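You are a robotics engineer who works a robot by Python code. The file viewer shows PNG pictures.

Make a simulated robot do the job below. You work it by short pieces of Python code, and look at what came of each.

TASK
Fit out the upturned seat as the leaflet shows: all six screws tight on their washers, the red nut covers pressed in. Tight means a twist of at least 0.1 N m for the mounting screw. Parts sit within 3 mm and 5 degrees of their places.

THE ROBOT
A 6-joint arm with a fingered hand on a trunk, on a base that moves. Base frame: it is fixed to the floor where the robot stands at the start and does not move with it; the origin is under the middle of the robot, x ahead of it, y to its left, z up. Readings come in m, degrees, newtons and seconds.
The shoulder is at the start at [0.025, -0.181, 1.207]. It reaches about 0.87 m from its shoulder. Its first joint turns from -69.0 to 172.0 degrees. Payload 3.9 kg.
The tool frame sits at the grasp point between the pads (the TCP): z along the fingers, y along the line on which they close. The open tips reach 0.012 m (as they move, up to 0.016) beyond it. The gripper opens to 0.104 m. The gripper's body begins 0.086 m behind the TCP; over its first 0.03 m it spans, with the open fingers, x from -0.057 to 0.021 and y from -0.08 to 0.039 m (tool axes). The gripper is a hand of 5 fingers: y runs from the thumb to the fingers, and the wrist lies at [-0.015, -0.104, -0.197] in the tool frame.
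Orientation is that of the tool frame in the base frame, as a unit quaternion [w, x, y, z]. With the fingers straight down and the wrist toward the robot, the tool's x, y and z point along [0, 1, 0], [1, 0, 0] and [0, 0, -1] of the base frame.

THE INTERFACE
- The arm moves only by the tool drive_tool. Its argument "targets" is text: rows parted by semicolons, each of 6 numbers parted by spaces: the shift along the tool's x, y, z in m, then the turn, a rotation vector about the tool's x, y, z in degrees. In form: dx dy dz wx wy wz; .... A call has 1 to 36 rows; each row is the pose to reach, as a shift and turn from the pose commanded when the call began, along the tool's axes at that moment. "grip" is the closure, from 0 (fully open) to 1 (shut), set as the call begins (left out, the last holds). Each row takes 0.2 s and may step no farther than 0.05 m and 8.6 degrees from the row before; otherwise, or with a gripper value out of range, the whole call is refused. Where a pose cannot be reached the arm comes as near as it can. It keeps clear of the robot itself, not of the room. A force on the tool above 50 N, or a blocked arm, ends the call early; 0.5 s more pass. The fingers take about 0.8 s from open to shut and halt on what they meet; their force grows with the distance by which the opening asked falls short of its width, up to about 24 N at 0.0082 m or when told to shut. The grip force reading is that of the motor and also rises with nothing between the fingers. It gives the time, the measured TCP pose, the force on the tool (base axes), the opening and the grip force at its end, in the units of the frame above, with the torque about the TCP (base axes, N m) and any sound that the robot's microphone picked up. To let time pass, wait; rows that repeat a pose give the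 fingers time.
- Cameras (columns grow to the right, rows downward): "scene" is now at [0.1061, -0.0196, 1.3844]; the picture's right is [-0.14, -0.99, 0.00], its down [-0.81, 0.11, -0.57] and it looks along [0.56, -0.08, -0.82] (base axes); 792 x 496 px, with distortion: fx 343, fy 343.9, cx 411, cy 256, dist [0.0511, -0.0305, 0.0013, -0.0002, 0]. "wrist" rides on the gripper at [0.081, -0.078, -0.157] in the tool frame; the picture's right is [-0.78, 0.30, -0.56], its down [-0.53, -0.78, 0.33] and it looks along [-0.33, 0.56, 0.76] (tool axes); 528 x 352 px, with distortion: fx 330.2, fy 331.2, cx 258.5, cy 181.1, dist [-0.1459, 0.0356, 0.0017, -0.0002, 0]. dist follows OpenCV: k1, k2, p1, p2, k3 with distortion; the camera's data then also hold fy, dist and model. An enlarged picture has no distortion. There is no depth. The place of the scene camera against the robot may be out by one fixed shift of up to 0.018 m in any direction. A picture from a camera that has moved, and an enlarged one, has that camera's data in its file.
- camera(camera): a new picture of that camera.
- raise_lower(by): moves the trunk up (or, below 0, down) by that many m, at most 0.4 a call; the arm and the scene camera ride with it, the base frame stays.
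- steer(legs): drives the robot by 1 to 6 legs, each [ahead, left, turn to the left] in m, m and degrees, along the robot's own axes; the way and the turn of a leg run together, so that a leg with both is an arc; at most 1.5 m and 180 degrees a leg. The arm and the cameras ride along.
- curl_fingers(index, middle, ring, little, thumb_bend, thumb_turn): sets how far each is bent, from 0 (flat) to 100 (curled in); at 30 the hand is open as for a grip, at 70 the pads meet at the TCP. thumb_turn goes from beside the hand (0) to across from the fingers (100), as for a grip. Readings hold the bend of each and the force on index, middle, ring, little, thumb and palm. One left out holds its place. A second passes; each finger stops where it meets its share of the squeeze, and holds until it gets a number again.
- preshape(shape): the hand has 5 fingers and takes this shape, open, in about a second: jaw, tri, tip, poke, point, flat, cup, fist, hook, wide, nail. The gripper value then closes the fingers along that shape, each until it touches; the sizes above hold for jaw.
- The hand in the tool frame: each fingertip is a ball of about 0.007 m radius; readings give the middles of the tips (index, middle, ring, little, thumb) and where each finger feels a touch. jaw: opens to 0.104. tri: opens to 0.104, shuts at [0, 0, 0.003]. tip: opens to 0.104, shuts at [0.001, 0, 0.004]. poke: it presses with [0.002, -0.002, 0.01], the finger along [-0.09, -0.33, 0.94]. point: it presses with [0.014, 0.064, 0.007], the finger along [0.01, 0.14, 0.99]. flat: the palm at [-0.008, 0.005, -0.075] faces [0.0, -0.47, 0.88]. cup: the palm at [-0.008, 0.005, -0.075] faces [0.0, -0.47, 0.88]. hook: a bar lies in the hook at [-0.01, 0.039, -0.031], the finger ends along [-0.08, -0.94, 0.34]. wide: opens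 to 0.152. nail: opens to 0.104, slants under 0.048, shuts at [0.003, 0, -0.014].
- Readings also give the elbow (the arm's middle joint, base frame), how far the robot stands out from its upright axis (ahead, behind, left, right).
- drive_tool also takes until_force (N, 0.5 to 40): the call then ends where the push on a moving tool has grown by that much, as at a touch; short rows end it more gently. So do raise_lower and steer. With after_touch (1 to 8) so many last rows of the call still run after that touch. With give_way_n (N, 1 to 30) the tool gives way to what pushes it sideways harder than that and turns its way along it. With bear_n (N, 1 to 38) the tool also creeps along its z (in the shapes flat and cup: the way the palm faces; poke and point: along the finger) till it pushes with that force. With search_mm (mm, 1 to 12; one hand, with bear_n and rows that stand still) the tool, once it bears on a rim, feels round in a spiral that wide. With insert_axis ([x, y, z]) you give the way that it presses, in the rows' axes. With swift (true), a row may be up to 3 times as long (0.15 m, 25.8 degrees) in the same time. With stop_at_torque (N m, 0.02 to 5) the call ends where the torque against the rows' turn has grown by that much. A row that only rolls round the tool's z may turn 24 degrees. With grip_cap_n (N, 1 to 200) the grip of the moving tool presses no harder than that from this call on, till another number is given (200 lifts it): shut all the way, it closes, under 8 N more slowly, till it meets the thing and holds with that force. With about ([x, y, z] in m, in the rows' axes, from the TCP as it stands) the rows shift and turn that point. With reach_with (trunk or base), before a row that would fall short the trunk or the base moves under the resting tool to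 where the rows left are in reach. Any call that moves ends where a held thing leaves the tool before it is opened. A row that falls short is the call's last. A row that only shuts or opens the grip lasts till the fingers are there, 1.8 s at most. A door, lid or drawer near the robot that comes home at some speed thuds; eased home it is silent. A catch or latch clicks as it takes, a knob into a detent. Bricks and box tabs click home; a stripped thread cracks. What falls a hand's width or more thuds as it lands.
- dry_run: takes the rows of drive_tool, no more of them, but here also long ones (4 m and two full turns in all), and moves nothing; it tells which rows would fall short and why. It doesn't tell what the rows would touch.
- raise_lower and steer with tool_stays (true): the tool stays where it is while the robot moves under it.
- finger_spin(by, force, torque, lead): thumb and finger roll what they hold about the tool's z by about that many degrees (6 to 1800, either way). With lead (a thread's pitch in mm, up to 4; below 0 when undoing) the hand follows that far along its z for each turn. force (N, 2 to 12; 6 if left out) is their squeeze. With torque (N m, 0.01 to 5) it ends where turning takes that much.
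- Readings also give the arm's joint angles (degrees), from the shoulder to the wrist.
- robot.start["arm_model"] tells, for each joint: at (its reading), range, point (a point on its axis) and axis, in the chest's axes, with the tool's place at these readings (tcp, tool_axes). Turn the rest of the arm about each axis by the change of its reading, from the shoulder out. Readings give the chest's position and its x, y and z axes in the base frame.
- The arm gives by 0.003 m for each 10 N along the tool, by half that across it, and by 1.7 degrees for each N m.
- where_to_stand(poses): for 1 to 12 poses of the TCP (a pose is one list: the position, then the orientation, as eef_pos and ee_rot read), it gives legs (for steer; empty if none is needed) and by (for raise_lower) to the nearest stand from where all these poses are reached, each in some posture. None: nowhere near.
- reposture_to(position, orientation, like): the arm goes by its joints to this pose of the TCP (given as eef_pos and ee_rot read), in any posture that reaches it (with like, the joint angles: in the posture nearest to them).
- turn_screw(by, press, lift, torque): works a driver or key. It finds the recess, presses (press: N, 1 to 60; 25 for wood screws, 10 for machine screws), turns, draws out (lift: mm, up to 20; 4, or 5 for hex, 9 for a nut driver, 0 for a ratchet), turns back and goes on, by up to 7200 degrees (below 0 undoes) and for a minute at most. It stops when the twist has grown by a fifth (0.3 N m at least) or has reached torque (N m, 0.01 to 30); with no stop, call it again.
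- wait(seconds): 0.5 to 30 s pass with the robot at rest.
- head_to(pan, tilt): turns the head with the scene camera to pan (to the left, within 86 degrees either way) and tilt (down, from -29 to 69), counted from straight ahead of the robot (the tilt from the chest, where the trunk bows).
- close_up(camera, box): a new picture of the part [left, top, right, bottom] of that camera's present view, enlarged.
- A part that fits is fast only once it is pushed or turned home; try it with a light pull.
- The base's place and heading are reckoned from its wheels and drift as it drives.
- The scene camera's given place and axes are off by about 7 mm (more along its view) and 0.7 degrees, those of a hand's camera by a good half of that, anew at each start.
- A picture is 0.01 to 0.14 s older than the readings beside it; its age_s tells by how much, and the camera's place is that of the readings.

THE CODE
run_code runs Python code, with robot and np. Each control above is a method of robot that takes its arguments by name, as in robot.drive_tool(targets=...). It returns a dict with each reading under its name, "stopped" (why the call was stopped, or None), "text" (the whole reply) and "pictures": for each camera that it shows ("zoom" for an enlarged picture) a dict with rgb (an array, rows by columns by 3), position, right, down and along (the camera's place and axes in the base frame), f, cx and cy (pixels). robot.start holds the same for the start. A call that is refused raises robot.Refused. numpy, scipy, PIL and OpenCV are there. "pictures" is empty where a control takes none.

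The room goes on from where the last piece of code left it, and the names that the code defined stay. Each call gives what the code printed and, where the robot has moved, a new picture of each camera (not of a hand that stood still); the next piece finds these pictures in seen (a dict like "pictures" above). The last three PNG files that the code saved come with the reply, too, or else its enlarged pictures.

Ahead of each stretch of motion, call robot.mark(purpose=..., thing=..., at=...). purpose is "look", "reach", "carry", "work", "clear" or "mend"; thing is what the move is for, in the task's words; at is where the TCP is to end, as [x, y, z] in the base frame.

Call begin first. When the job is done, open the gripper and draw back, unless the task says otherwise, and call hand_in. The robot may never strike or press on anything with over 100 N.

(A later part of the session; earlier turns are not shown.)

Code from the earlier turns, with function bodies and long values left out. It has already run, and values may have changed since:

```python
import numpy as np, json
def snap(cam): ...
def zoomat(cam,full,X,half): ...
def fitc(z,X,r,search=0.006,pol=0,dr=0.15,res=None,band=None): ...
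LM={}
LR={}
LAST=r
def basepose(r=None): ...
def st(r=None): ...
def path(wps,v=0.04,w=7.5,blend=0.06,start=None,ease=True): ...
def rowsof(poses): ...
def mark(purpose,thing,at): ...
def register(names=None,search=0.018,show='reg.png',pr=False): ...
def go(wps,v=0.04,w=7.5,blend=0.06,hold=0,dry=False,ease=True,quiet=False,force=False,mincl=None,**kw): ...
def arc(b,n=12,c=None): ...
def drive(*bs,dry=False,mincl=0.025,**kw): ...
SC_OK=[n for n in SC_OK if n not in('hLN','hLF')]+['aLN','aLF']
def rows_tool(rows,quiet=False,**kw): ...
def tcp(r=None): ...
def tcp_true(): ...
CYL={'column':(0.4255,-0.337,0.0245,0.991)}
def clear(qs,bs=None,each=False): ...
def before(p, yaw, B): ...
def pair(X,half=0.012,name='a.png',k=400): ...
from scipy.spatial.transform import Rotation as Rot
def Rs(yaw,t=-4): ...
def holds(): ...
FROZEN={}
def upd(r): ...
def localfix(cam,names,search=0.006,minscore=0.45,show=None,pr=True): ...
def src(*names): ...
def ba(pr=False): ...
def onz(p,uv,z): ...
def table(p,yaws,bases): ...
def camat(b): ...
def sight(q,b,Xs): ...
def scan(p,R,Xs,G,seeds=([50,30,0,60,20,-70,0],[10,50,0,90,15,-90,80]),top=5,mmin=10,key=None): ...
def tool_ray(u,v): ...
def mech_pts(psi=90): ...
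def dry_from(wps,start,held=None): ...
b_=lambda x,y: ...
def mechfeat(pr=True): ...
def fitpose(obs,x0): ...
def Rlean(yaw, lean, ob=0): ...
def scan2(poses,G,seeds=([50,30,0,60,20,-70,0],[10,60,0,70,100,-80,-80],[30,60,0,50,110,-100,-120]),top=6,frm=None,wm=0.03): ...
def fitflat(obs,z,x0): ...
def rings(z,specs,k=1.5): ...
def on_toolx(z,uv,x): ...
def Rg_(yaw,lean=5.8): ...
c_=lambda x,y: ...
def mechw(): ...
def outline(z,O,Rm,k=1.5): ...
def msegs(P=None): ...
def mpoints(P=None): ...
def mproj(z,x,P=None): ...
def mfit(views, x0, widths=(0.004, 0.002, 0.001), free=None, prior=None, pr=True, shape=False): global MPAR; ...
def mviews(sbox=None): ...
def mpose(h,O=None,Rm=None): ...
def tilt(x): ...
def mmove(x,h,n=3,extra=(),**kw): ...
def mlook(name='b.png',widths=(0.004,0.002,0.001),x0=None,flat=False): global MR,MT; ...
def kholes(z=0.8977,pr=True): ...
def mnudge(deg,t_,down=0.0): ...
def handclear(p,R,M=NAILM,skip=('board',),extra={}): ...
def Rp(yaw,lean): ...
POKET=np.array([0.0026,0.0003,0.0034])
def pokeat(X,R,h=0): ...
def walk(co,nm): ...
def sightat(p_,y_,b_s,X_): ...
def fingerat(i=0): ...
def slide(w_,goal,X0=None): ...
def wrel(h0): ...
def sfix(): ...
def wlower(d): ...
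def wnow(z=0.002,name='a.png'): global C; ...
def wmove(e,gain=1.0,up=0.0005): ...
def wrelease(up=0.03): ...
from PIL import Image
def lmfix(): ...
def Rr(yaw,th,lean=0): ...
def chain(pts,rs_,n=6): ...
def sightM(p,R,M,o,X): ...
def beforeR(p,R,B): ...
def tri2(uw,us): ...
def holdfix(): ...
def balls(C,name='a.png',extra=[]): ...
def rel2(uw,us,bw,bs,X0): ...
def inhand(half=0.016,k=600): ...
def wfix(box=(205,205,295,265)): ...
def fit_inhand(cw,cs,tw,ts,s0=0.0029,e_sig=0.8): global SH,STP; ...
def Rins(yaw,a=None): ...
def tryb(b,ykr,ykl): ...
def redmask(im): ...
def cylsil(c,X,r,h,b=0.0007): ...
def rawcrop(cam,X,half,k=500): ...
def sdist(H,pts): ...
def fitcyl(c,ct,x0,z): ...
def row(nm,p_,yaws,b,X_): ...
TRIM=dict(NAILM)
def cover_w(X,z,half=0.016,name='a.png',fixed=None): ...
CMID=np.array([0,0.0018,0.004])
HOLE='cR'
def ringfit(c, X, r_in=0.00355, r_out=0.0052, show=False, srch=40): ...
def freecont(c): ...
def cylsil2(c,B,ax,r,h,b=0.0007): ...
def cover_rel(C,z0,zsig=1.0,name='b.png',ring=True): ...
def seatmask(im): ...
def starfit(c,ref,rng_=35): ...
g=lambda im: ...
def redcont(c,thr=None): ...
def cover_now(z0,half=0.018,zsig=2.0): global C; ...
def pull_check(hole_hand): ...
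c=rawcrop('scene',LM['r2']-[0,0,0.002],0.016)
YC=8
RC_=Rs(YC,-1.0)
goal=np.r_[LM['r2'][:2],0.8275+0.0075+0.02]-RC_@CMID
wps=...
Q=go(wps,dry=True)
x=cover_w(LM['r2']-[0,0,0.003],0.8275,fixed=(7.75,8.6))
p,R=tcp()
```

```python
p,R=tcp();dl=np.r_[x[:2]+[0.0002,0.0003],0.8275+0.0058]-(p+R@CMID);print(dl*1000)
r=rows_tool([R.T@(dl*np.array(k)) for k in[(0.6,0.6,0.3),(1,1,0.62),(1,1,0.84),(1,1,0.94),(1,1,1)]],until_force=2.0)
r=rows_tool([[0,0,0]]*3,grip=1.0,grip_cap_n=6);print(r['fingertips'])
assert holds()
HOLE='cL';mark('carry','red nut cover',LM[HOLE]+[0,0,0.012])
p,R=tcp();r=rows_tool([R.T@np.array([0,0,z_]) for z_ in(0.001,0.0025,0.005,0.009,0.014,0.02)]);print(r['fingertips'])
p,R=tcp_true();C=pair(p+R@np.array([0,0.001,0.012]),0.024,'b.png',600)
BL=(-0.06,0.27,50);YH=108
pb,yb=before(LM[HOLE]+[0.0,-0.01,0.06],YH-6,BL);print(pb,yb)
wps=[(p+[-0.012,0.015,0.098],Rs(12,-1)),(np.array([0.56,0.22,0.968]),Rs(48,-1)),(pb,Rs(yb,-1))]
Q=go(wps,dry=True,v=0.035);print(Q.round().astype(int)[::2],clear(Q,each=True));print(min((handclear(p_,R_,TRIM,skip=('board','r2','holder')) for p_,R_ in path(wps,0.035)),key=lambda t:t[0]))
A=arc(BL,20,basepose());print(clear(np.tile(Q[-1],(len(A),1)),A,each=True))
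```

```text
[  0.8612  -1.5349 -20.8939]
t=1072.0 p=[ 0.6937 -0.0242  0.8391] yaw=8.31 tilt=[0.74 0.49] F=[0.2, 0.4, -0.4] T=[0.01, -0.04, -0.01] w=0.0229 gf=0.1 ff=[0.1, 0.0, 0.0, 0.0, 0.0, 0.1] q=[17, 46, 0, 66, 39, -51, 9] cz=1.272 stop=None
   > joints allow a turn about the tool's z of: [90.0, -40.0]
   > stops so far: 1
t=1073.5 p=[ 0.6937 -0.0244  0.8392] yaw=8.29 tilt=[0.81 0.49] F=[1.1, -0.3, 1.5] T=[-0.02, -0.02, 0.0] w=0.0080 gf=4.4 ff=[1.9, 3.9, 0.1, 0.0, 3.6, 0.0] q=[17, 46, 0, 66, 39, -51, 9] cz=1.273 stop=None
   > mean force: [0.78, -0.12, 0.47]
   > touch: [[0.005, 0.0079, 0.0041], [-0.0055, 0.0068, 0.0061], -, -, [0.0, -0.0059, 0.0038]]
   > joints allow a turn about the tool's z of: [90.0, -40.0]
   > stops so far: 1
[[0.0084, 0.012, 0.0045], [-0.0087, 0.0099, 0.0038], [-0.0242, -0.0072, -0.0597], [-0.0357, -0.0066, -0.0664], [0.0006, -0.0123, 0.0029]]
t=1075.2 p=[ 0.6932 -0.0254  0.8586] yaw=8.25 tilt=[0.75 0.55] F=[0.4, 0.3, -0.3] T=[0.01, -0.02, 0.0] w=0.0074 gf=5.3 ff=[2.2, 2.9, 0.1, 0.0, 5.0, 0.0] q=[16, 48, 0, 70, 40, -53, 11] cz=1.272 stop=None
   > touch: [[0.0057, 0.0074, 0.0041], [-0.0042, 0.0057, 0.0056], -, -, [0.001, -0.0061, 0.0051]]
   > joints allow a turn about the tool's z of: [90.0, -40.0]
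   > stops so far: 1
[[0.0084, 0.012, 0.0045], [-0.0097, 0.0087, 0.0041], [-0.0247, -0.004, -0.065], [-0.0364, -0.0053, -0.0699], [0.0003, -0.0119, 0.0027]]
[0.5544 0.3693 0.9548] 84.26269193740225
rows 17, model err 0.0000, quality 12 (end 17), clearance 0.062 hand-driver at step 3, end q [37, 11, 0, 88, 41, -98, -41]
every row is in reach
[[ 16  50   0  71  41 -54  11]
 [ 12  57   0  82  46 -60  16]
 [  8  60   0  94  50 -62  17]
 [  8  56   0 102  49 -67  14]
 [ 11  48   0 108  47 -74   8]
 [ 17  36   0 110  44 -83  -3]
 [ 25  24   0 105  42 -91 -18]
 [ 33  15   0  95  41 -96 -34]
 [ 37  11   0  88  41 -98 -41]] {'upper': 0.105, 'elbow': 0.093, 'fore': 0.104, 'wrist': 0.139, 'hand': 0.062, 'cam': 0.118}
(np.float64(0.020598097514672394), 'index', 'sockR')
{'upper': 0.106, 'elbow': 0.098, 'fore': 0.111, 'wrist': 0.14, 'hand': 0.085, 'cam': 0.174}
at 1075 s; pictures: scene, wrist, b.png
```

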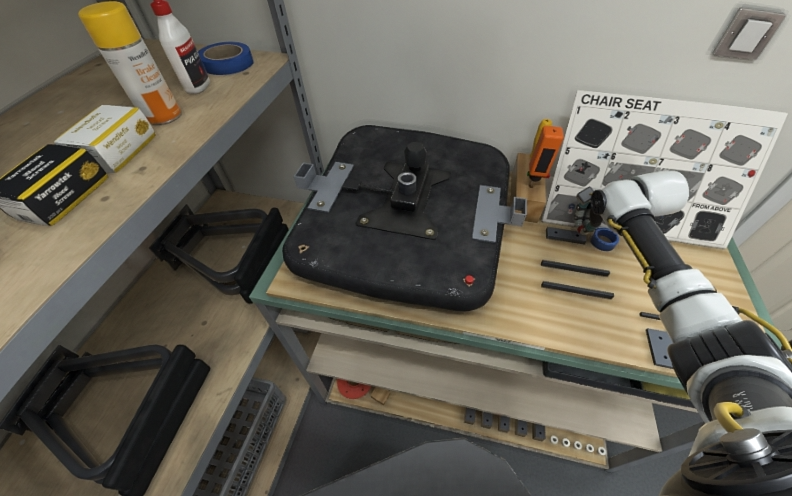

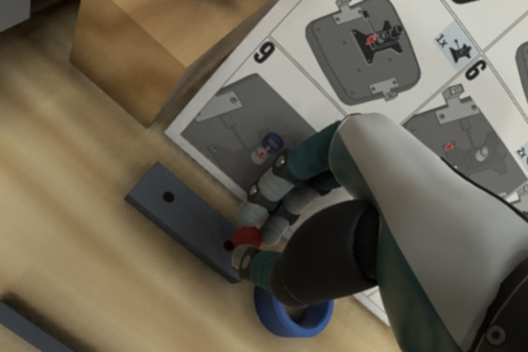

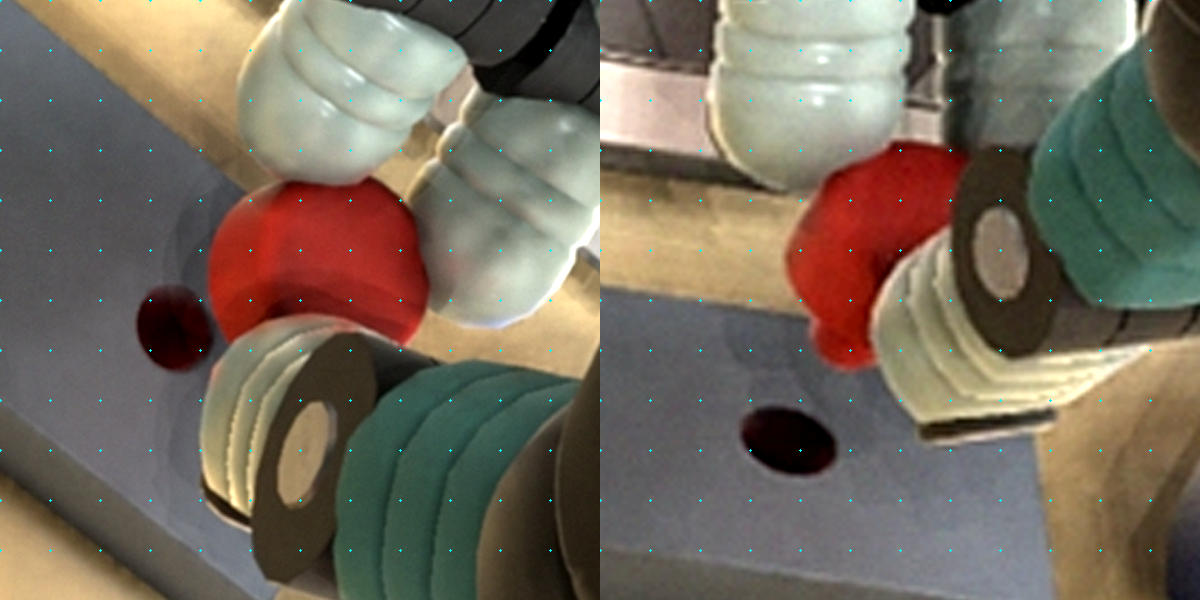

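```python
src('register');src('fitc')
localfix('scene',['cL','o1','o4'],0.003,0.5)
for n in['vKL','vKR','vRN','vRF','vLN','vLF']:
    z=zoomat('scene',snap('scene'),LM[n],0.016)
    if z is None: print(n,None);continue
    f=fitc(z,LM[n],0.009,0.003,0,0.02);print(n,((f['C']-LM[n])*1000).round(2),'r %.2f s %.2f'%(f['r']*1000,f['score']))
    LM['W'+n[1:]]=f['C'].copy();LR['W'+n[1:]]=(0.009,0)
```

```text
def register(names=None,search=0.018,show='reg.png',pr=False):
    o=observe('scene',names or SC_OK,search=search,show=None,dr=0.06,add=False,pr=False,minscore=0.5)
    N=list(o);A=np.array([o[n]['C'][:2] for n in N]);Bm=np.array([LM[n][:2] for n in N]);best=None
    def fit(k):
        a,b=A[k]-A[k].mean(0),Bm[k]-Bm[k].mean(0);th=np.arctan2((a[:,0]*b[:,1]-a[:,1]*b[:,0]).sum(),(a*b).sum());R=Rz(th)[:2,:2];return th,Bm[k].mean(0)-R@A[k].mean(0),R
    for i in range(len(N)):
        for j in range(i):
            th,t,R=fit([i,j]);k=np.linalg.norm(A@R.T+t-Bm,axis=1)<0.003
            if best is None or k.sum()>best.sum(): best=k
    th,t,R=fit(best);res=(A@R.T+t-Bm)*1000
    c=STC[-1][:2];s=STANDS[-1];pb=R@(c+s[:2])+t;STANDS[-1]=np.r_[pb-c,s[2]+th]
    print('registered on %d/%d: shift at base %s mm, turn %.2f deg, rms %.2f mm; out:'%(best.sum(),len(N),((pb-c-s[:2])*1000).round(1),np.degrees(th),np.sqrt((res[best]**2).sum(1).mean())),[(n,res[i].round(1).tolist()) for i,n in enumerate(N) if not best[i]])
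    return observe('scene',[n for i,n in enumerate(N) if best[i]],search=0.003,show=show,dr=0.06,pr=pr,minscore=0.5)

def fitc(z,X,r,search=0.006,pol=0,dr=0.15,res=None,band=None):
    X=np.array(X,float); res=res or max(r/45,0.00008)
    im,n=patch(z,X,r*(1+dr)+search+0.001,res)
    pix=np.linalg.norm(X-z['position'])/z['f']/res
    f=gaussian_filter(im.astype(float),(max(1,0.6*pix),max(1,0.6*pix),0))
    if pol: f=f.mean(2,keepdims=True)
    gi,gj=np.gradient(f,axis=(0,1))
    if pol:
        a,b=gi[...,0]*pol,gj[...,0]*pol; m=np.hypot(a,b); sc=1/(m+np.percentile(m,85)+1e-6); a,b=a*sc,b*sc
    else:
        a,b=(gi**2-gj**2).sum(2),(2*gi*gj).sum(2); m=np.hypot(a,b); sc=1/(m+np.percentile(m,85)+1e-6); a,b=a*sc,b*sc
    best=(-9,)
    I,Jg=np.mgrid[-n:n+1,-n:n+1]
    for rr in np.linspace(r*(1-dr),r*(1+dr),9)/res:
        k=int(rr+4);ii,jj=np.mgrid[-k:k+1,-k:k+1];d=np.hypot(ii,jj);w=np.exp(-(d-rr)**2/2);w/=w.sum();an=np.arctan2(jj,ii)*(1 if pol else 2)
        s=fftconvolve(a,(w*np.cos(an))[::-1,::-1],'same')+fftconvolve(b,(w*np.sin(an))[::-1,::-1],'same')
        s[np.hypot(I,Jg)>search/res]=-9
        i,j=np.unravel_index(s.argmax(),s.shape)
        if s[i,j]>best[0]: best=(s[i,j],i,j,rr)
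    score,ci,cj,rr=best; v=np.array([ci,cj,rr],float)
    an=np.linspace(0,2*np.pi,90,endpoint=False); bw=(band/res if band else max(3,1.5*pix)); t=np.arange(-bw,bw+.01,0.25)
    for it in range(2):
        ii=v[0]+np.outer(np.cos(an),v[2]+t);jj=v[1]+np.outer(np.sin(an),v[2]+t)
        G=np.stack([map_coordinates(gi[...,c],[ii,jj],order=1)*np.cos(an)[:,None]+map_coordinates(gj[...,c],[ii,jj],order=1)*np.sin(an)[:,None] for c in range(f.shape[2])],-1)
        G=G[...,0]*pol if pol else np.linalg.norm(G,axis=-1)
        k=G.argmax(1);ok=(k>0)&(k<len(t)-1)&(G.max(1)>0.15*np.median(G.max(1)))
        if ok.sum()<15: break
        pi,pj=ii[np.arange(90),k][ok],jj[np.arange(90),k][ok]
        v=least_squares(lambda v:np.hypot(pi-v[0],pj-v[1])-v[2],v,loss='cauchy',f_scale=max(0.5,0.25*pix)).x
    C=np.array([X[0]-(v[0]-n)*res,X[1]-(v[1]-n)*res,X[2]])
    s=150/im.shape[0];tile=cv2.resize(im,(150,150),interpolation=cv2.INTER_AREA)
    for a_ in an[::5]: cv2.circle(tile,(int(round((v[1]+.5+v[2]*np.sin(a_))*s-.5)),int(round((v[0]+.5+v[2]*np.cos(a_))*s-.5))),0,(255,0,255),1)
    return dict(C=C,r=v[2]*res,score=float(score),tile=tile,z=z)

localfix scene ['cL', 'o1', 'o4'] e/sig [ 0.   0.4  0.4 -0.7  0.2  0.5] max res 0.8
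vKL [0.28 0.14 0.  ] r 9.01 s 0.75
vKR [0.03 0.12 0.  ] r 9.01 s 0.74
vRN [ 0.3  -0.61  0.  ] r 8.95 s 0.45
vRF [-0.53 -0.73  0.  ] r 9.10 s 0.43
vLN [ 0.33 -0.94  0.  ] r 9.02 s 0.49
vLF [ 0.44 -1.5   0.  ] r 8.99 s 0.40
at 1075 s; pictures: 5488_zoom.png, 5490_zoom.png, 5492_zoom.png
```

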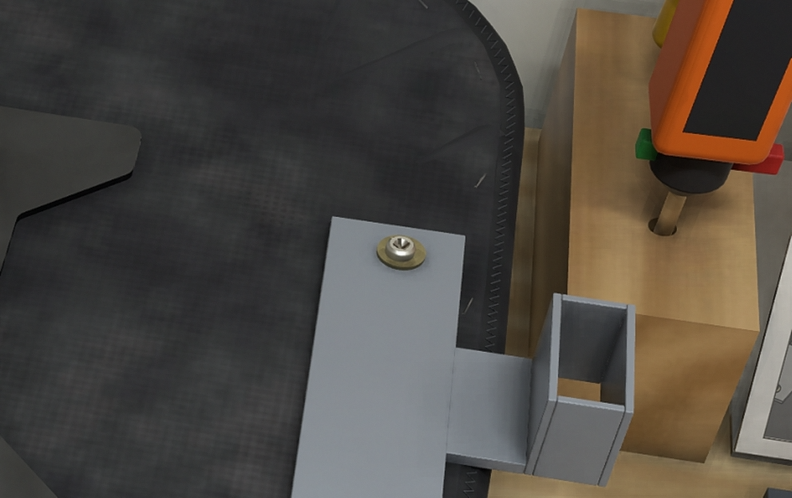

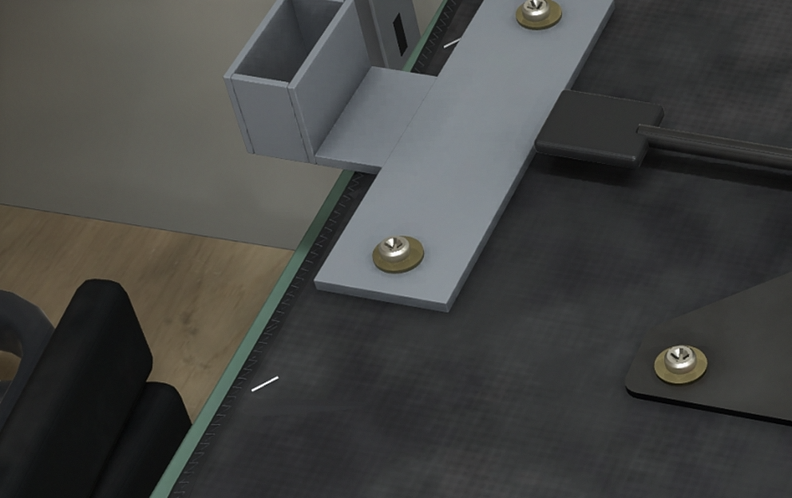

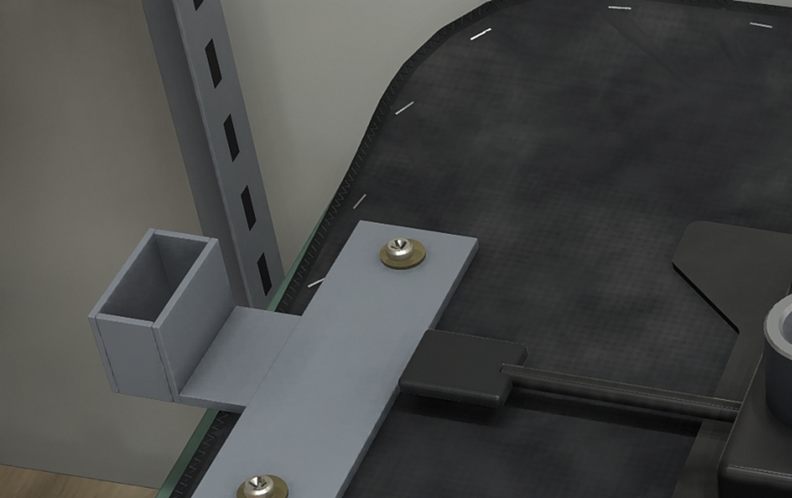

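```python
SC_OK+=['WKL','WKR'];CYL.pop('r2')
go(wps,v=0.035);assert holds()
drive(BL);assert holds()
try: register(show=None);ba(pr=False)
except Exception as e: print('reg',repr(e))
print(basepose())
RH=Rs(YH,-1.0);goal=LM[HOLE]+[0,0,0.008+0.009+0.012]-RH@[0,0.0018,0.003]
go([(goal,RH)],v=0.03)
localfix('wrist',['cL'],0.005,0.45);localfix('scene',['cL','WKL','WKR'],0.003,0.5)
C=pair(LM[HOLE]+[0,0,0.012],0.024,'a.png',700)
p,R=tcp();z0=p[2]-0.0122-LM[HOLE][2];print(z0);REF={k:ringfit(c,LM[HOLE])[0] for k,c in C.items()};Bx,ax=cover_rel(C,z0)
```

```text
t=1079.1 p=[0.5531 0.3721 0.9517] yaw=84.03 tilt=[0.31 0.43] F=[0.3, 0.2, 0.9] T=[-0.01, -0.03, -0.01] w=0.0086 gf=3.8 ff=[2.2, 2.5, 0.0, 0.0, 3.9, 0.1] q=[37, 10, 0, 89, 39, -98, -42] cz=1.272 stop=None
   > touch: [[0.0058, 0.0067, 0.0037], [-0.0048, 0.0066, 0.0051], -, -, [0.0001, -0.0054, 0.0042]]
   > joints allow a turn about the tool's z of: [160.0, -40.0]
   > stops so far: 1
sweep clearance 0.086 hand-hub at step 0, base max x -0.039, tcp x max 0.553 end [0.467 0.567 0.952] yaw 102 | base [-0.0614  0.2687 50.0627]
t=1080.6 p=[0.4666 0.5699 0.951 ] yaw=102.16 tilt=[0.13 0.56] F=[0.5, 0.1, -0.4] T=[0.02, 0.07, 0.0] w=0.0083 gf=4.3 ff=[2.0, 2.4, 0.1, 0.0, 3.3, 0.1] q=[37, 10, 0, 89, 39, -98, -42] cz=1.274 stop=None
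   > touch: [[0.0053, 0.0073, 0.0043], [-0.0046, 0.0057, 0.0057], -, -, [-0.0006, -0.0069, 0.0052]]
   > stops so far: 1
registered on 3/3: shift at base [-1.1  2.1] mm, turn -0.25 deg, rms 0.24 mm; out: []
[-0.063   0.2709 49.8236]
t=1081.9 p=[0.4698 0.5712 0.9259] yaw=107.78 tilt=[-0.34  0.65] F=[0.4, -1.3, -0.8] T=[0.0, 0.0, 0.01] w=0.0083 gf=4.6 ff=[1.9, 2.4, 0.1, 0.0, 3.3, 0.1] q=[38, 11, 0, 82, 42, -97, -49] cz=1.273 stop=None
   > touch: [[0.0053, 0.0067, 0.0047], [-0.0052, 0.0055, 0.0056], -, -, [0.0002, -0.0074, 0.005]]
   > joints allow a turn about the tool's z of: [190.0, -50.0]
   > stops so far: 1
localfix wrist ['cL'] e/sig [-0.7 -0.  -0.2  0.1 -0.5 -0.2] max res 0.1
localfix scene ['cL', 'WKR'] e/sig [-0.4 -0.5 -0.4  0.3 -0.3  0. ] max res 0.2
0.018939299689270883
wrist ring shift [ 2.2 -3.5] score 27.8
scene ring shift [-0.3 -2.3] score 32.8
base [-1.1  -3.3  20.32] lean [ 1.  -9.1] r,h [7.96 9.08] peg end [-1.25 -2.05 12.42] cost 50.5
at 1082 s; pictures: scene, wrist, a.png, b.png
```

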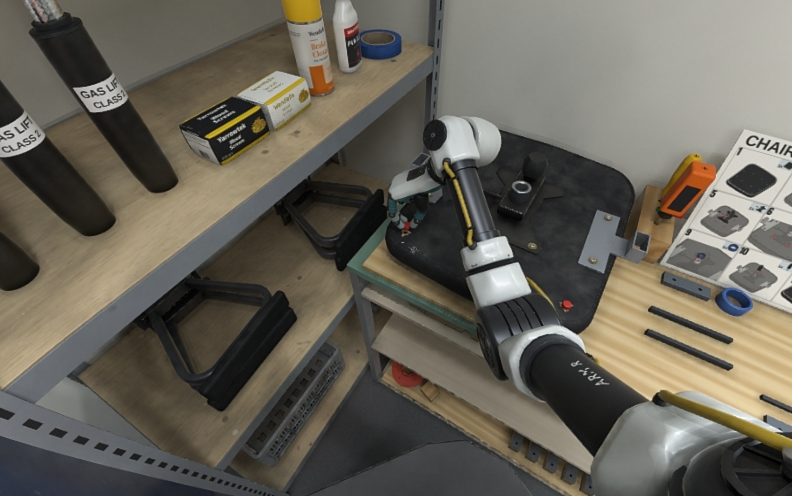

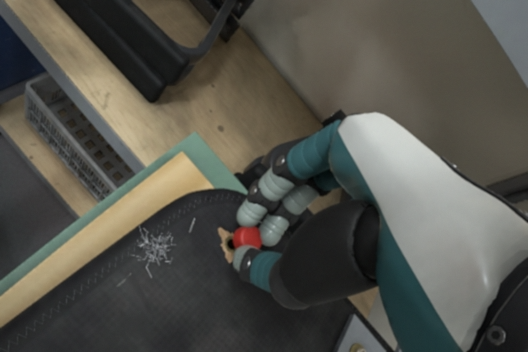

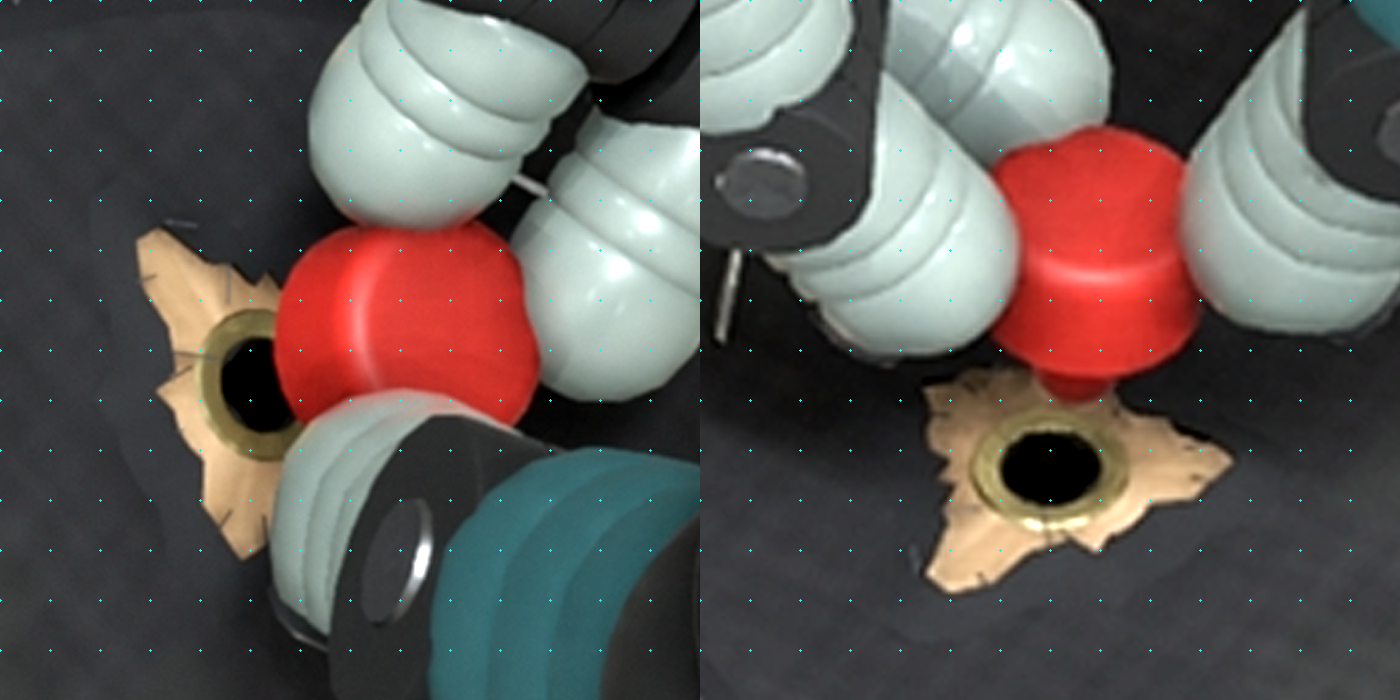

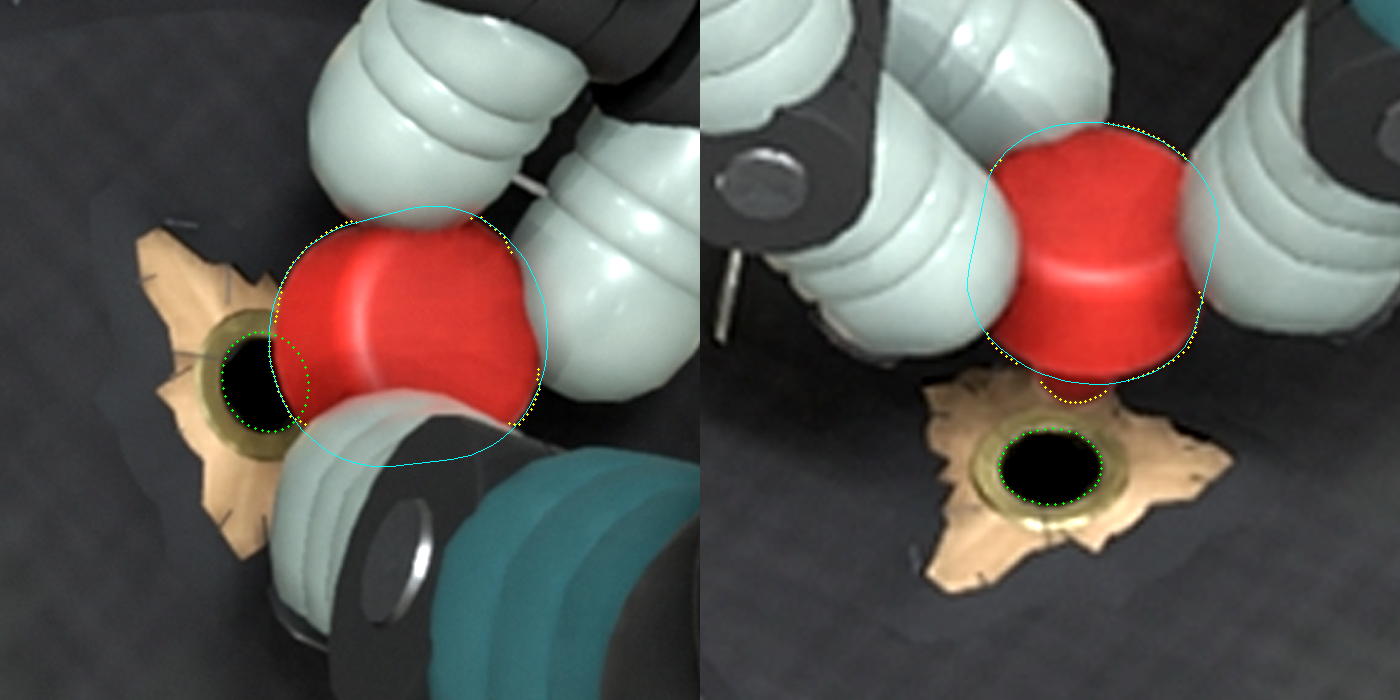

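```python
p,R=tcp();pA=p.copy();peg=Bx-ax*0.008;w_=np.cross(ax,[0,0,1])*0.8
PEGT=R.T@(LM[HOLE]+peg-tcp_true()[0]);print(PEGT)
rows=[]
for k,kz in((0.5,0.3),(0.85,0.7),(1,1)):
    Rk=Rot.from_rotvec(w_*k).as_matrix()@R;T_=p+R@PEGT+np.r_[-peg[:2]*k,(0.0028-peg[2])*kz];rows.append((T_-Rk@PEGT,Rk))
r=upd(robot.drive_tool(targets=rowsof(rows)));st(r)
def cover_now(z0,half=0.02,zsig=1.5):
    global C
    localfix('scene',[n for n in('WKL','WKR') if n in SC_OK],0.003,0.5,pr=False)
    C=pair(LM[HOLE]+[0,0,0.007],half,'a.png',700);C={k:starfit(c,REF[k]) for k,c in C.items()};return cover_rel(C,z0,zsig,ring=False)
Bx,ax=cover_now(0.0108)
```

```text
[0.0015 0.0023 0.0184]
t=1082.8 p=[0.4713 0.5767 0.9173] yaw=107.77 tilt=[ 0.7  -6.43] F=[-0.1, 0.1, -0.1] T=[-0.02, 0.0, -0.01] w=0.0083 gf=4.2 ff=[2.0, 2.4, 0.1, 0.1, 3.3, 0.1] q=[42, 7, 0, 75, 33, -100, -51] cz=1.273 stop=None
   > touch: [[0.0053, 0.0065, 0.0045], [-0.0048, 0.0065, 0.0052], -, -, [-0.0004, -0.0066, 0.0043]]
   > joints allow a turn about the tool's z of: [170.0, -40.0]
   > stops so far: 1
  star [-0.2  2.7] score 0.99
  star [0.2 0.2] score 0.97
base [ 0.78 -0.37 11.38] lean [ 0.7 -4.7] r,h [7.88 8.93] peg end [0.68 0.28 3.41] cost 55.3
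at 1083 s; pictures: scene, wrist, a.png, b.png
```

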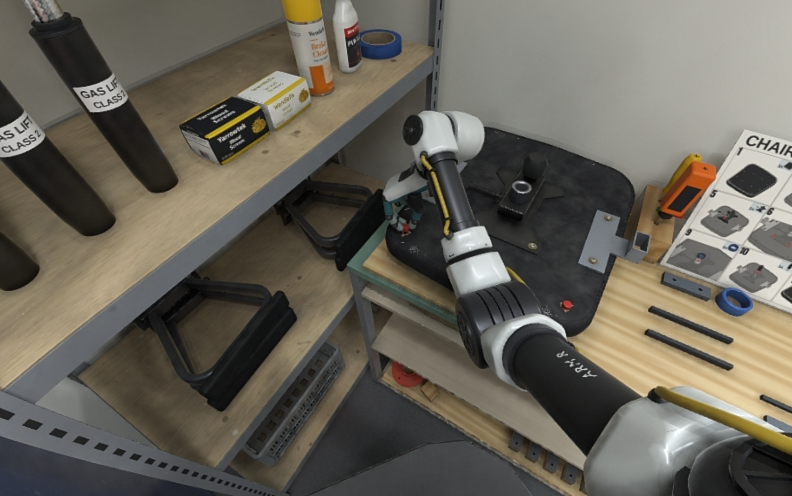

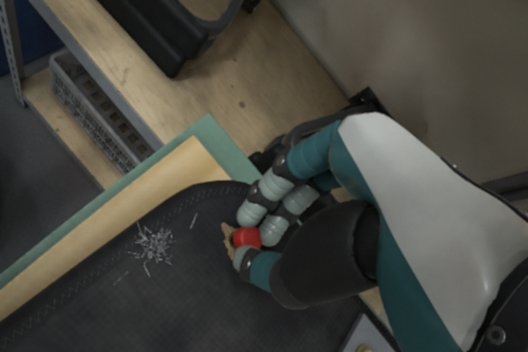

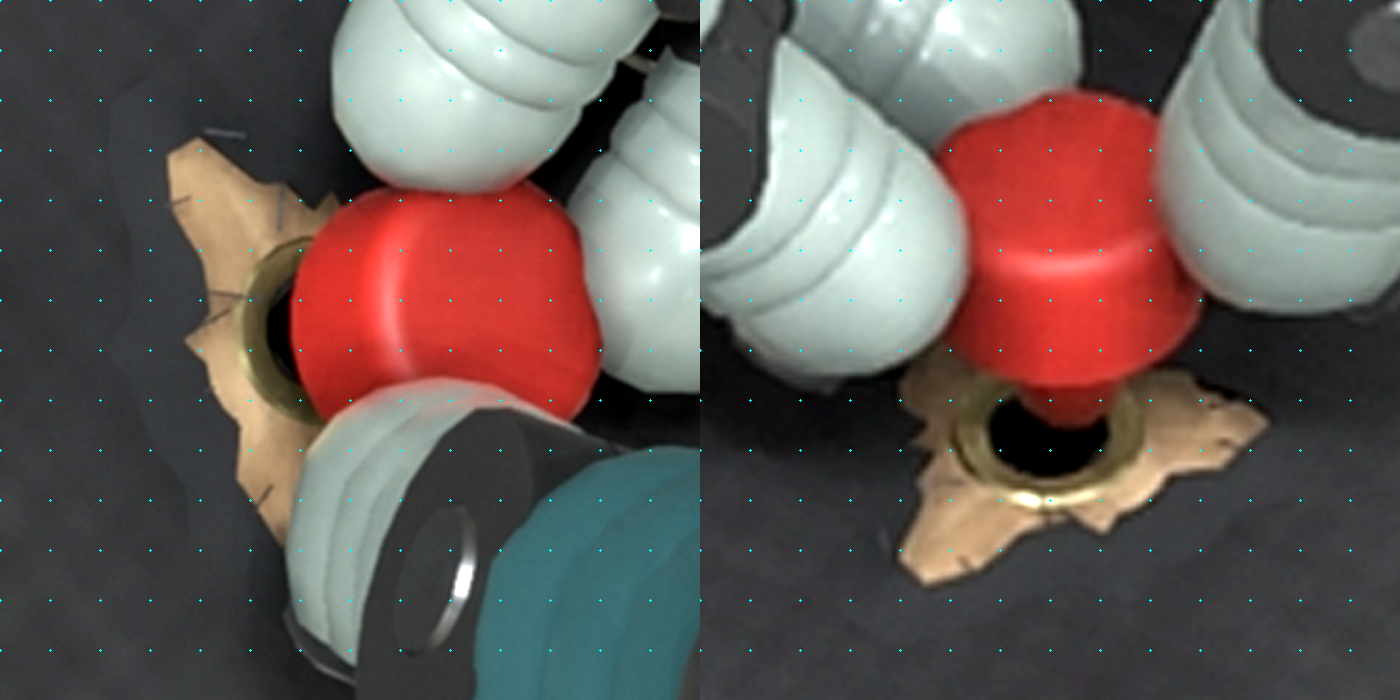

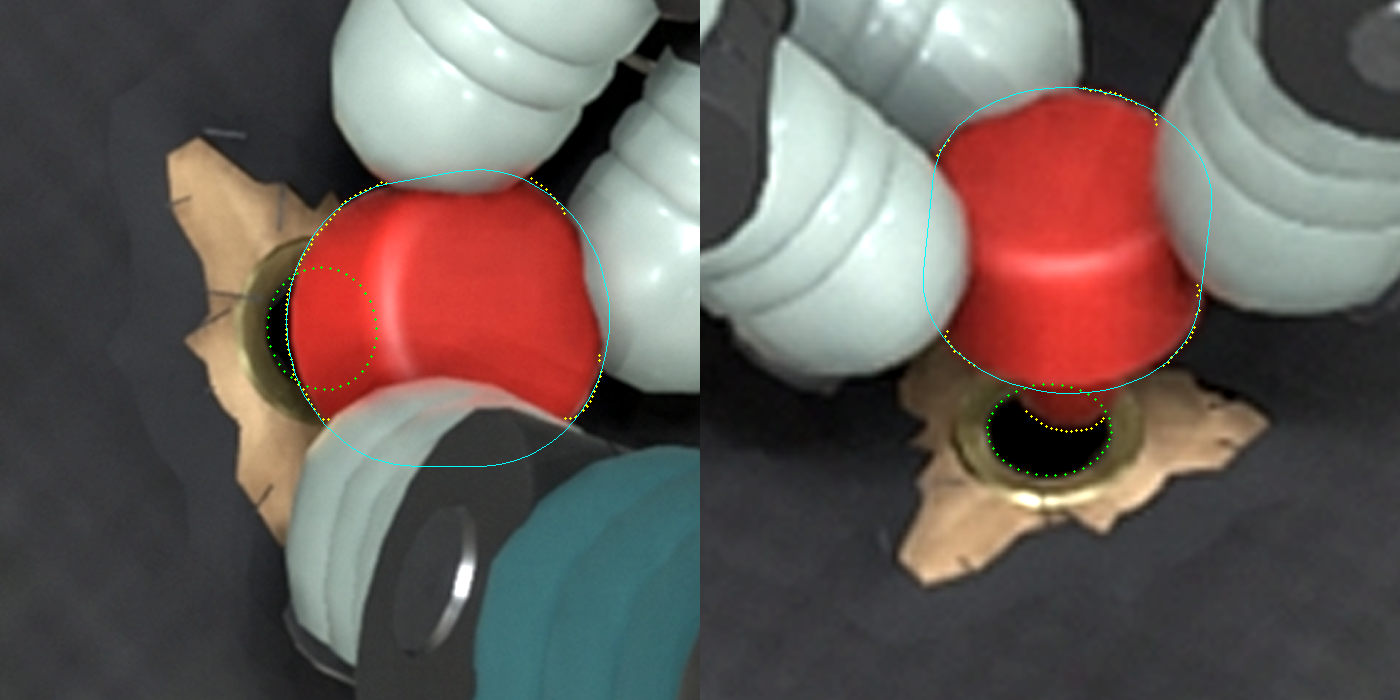

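```python
p,R=tcp();dxy=np.array([-0.0009,0.0006])
r=rows_tool([R.T@np.r_[dxy,-z_] for z_ in(0.0006,0.0018,0.003,0.0042,0.0056,0.007,0.0084)],until_force=3.5);print((tcp()[0]-p)*1000,r['fingertips'])
Bx,ax=cover_now(0.0114+tcp()[0][2]-p[2])
```

```text
t=1084.8 p=[0.4691 0.578  0.9086] yaw=107.89 tilt=[ 0.63 -6.41] F=[1.1, 0.8, 1.6] T=[0.01, -0.01, 0.04] w=0.0067 gf=3.0 ff=[0.3, 0.6, 0.0, 0.1, 0.7, 0.1] q=[42, 6, 0, 74, 32, -98, -52] cz=1.273 stop=None
   > touch: [-, [-0.0048, 0.0043, 0.0088], -, -, [0.0005, -0.0076, 0.0061]]
   > joints allow a turn about the tool's z of: [170.0, -40.0]
   > stops so far: 1
[-2.208   1.3129 -8.751 ] [[0.0085, 0.0092, 0.0025], [-0.0089, 0.0046, 0.0027], [-0.025, -0.0049, -0.0612], [-0.0368, -0.0069, -0.0661], [-0.0004, -0.0065, 0.0031]]
  star [-0.6  1.9] score 0.95
  star [0.1 0.3] score 0.94
base [-0.45 -0.38  0.29] lean [ 3.2 -1.3] r,h [7.79 8.79] peg end [-0.89 -0.2  -7.69] cost 27.9
at 1085 s; pictures: scene, wrist, a.png, b.png
```

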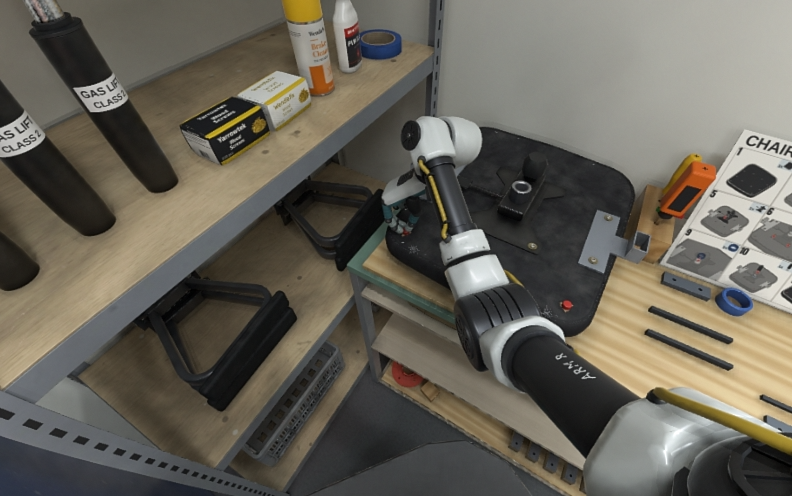

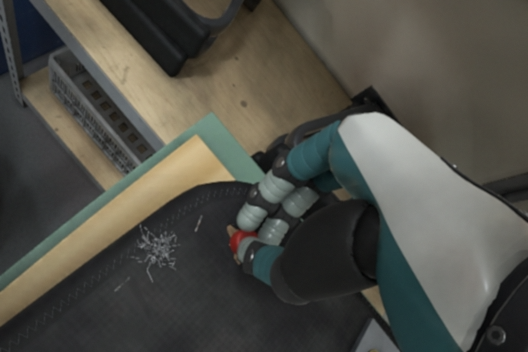

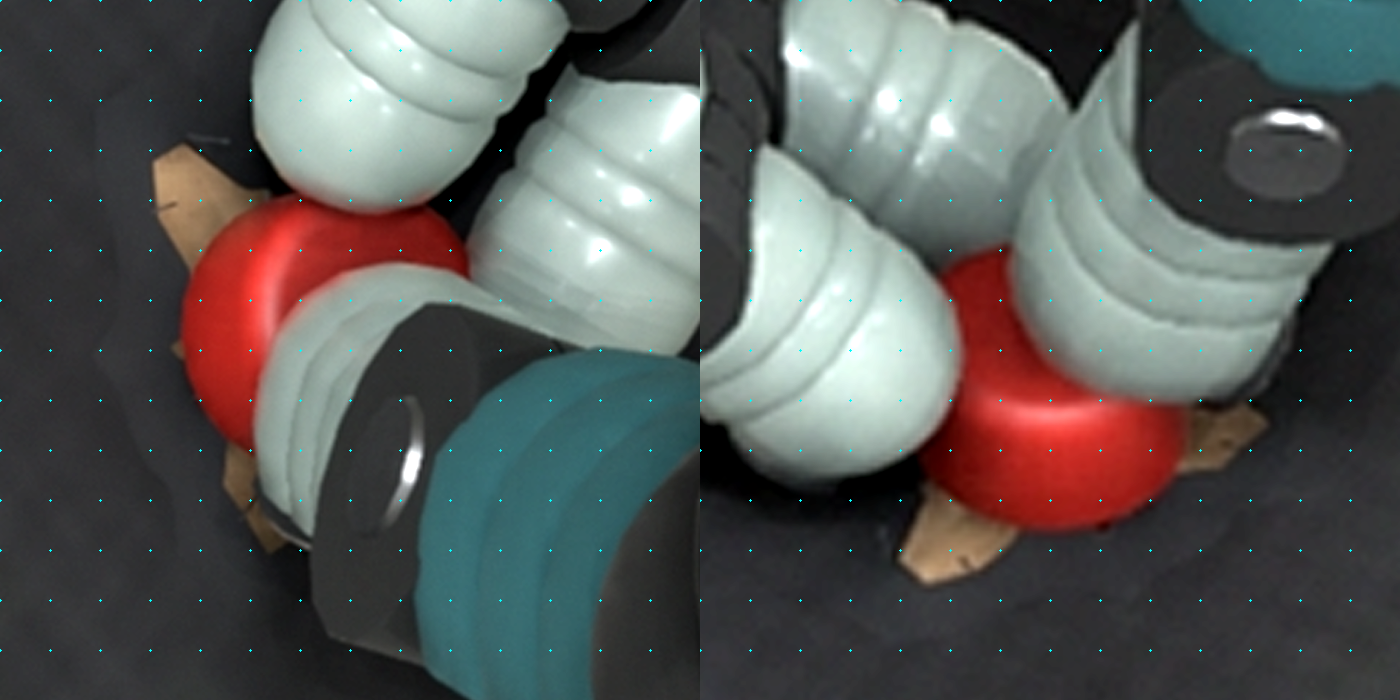

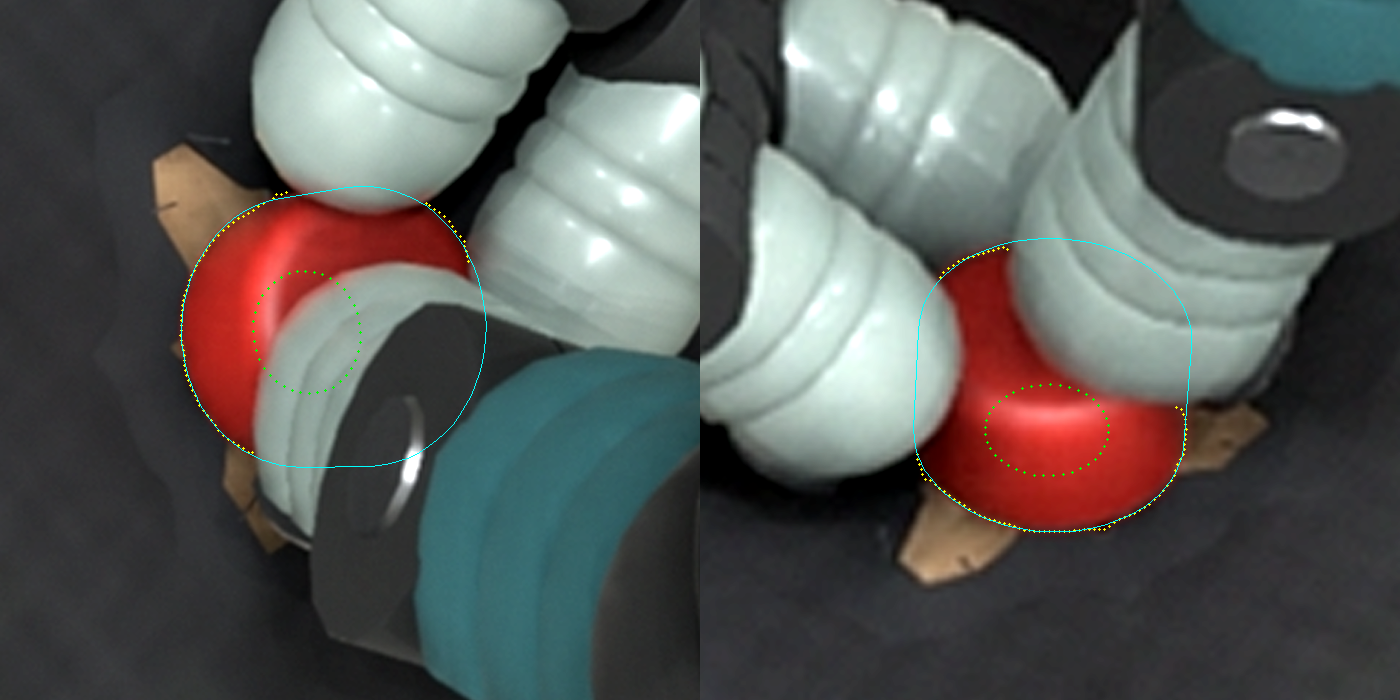

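```python
mark('work','red nut cover',LM[HOLE]+[0,0,0.02])
p,R=tcp();RH=Rs(YH,0);hh=LM[HOLE]+[-0.0006,0.0012,0]
go([(p+[0,0,0.006],R),(hh+[0,0,0.0099+0.0065+0.014]-RH@POKET,RH)],v=0.012,w=4,grip=0.85)
r=upd(robot.preshape(shape='poke'));st(r);print(r['fingertips'])
Bx,ax=cover_now(0.001)
```

```text
t=1086.1 p=[0.4708 0.5765 0.9273] yaw=108.45 tilt=[-0.08  0.06] F=[0.3, 0.0, 0.7] T=[0.0, 0.02, 0.01] w=0.0170 gf=0.1 ff=[0.0, 0.0, 0.1, 0.0, 0.0, 0.1] q=[39, 10, 0, 81, 41, -97, -50] cz=1.273 stop=None
   > joints allow a turn about the tool's z of: [190.0, -50.0]
   > stops so far: 1
t=1087.7 p=[0.471  0.5764 0.9274] yaw=108.43 tilt=[-0.09  0.05] F=[-0.1, -0.7, 0.4] T=[-0.03, -0.01, -0.02] w=0.0000 gf=0.1 ff=[0.0, 0.0, 0.0, 0.0, 0.1, 0.1] q=[39, 10, 0, 81, 41, -97, -50] cz=1.273 stop=None
   > stops so far: 1
[[0.0018, 0.0065, 0.0048], [-0.0103, -0.003, -0.0447], [-0.025, -0.0071, -0.0489], [-0.0372, -0.0084, -0.0547], [0.0103, 0.0013, -0.036]]
  star [-1.   2.8] score 0.99
  star [0.2 0.2] score 0.99
base [-0.06  0.38  1.13] lean [-3.3 -6. ] r,h [8.   8.73] peg end [ 0.39  1.21 -6.81] cost 66.8
at 1088 s; pictures: scene, wrist, a.png, b.png
```

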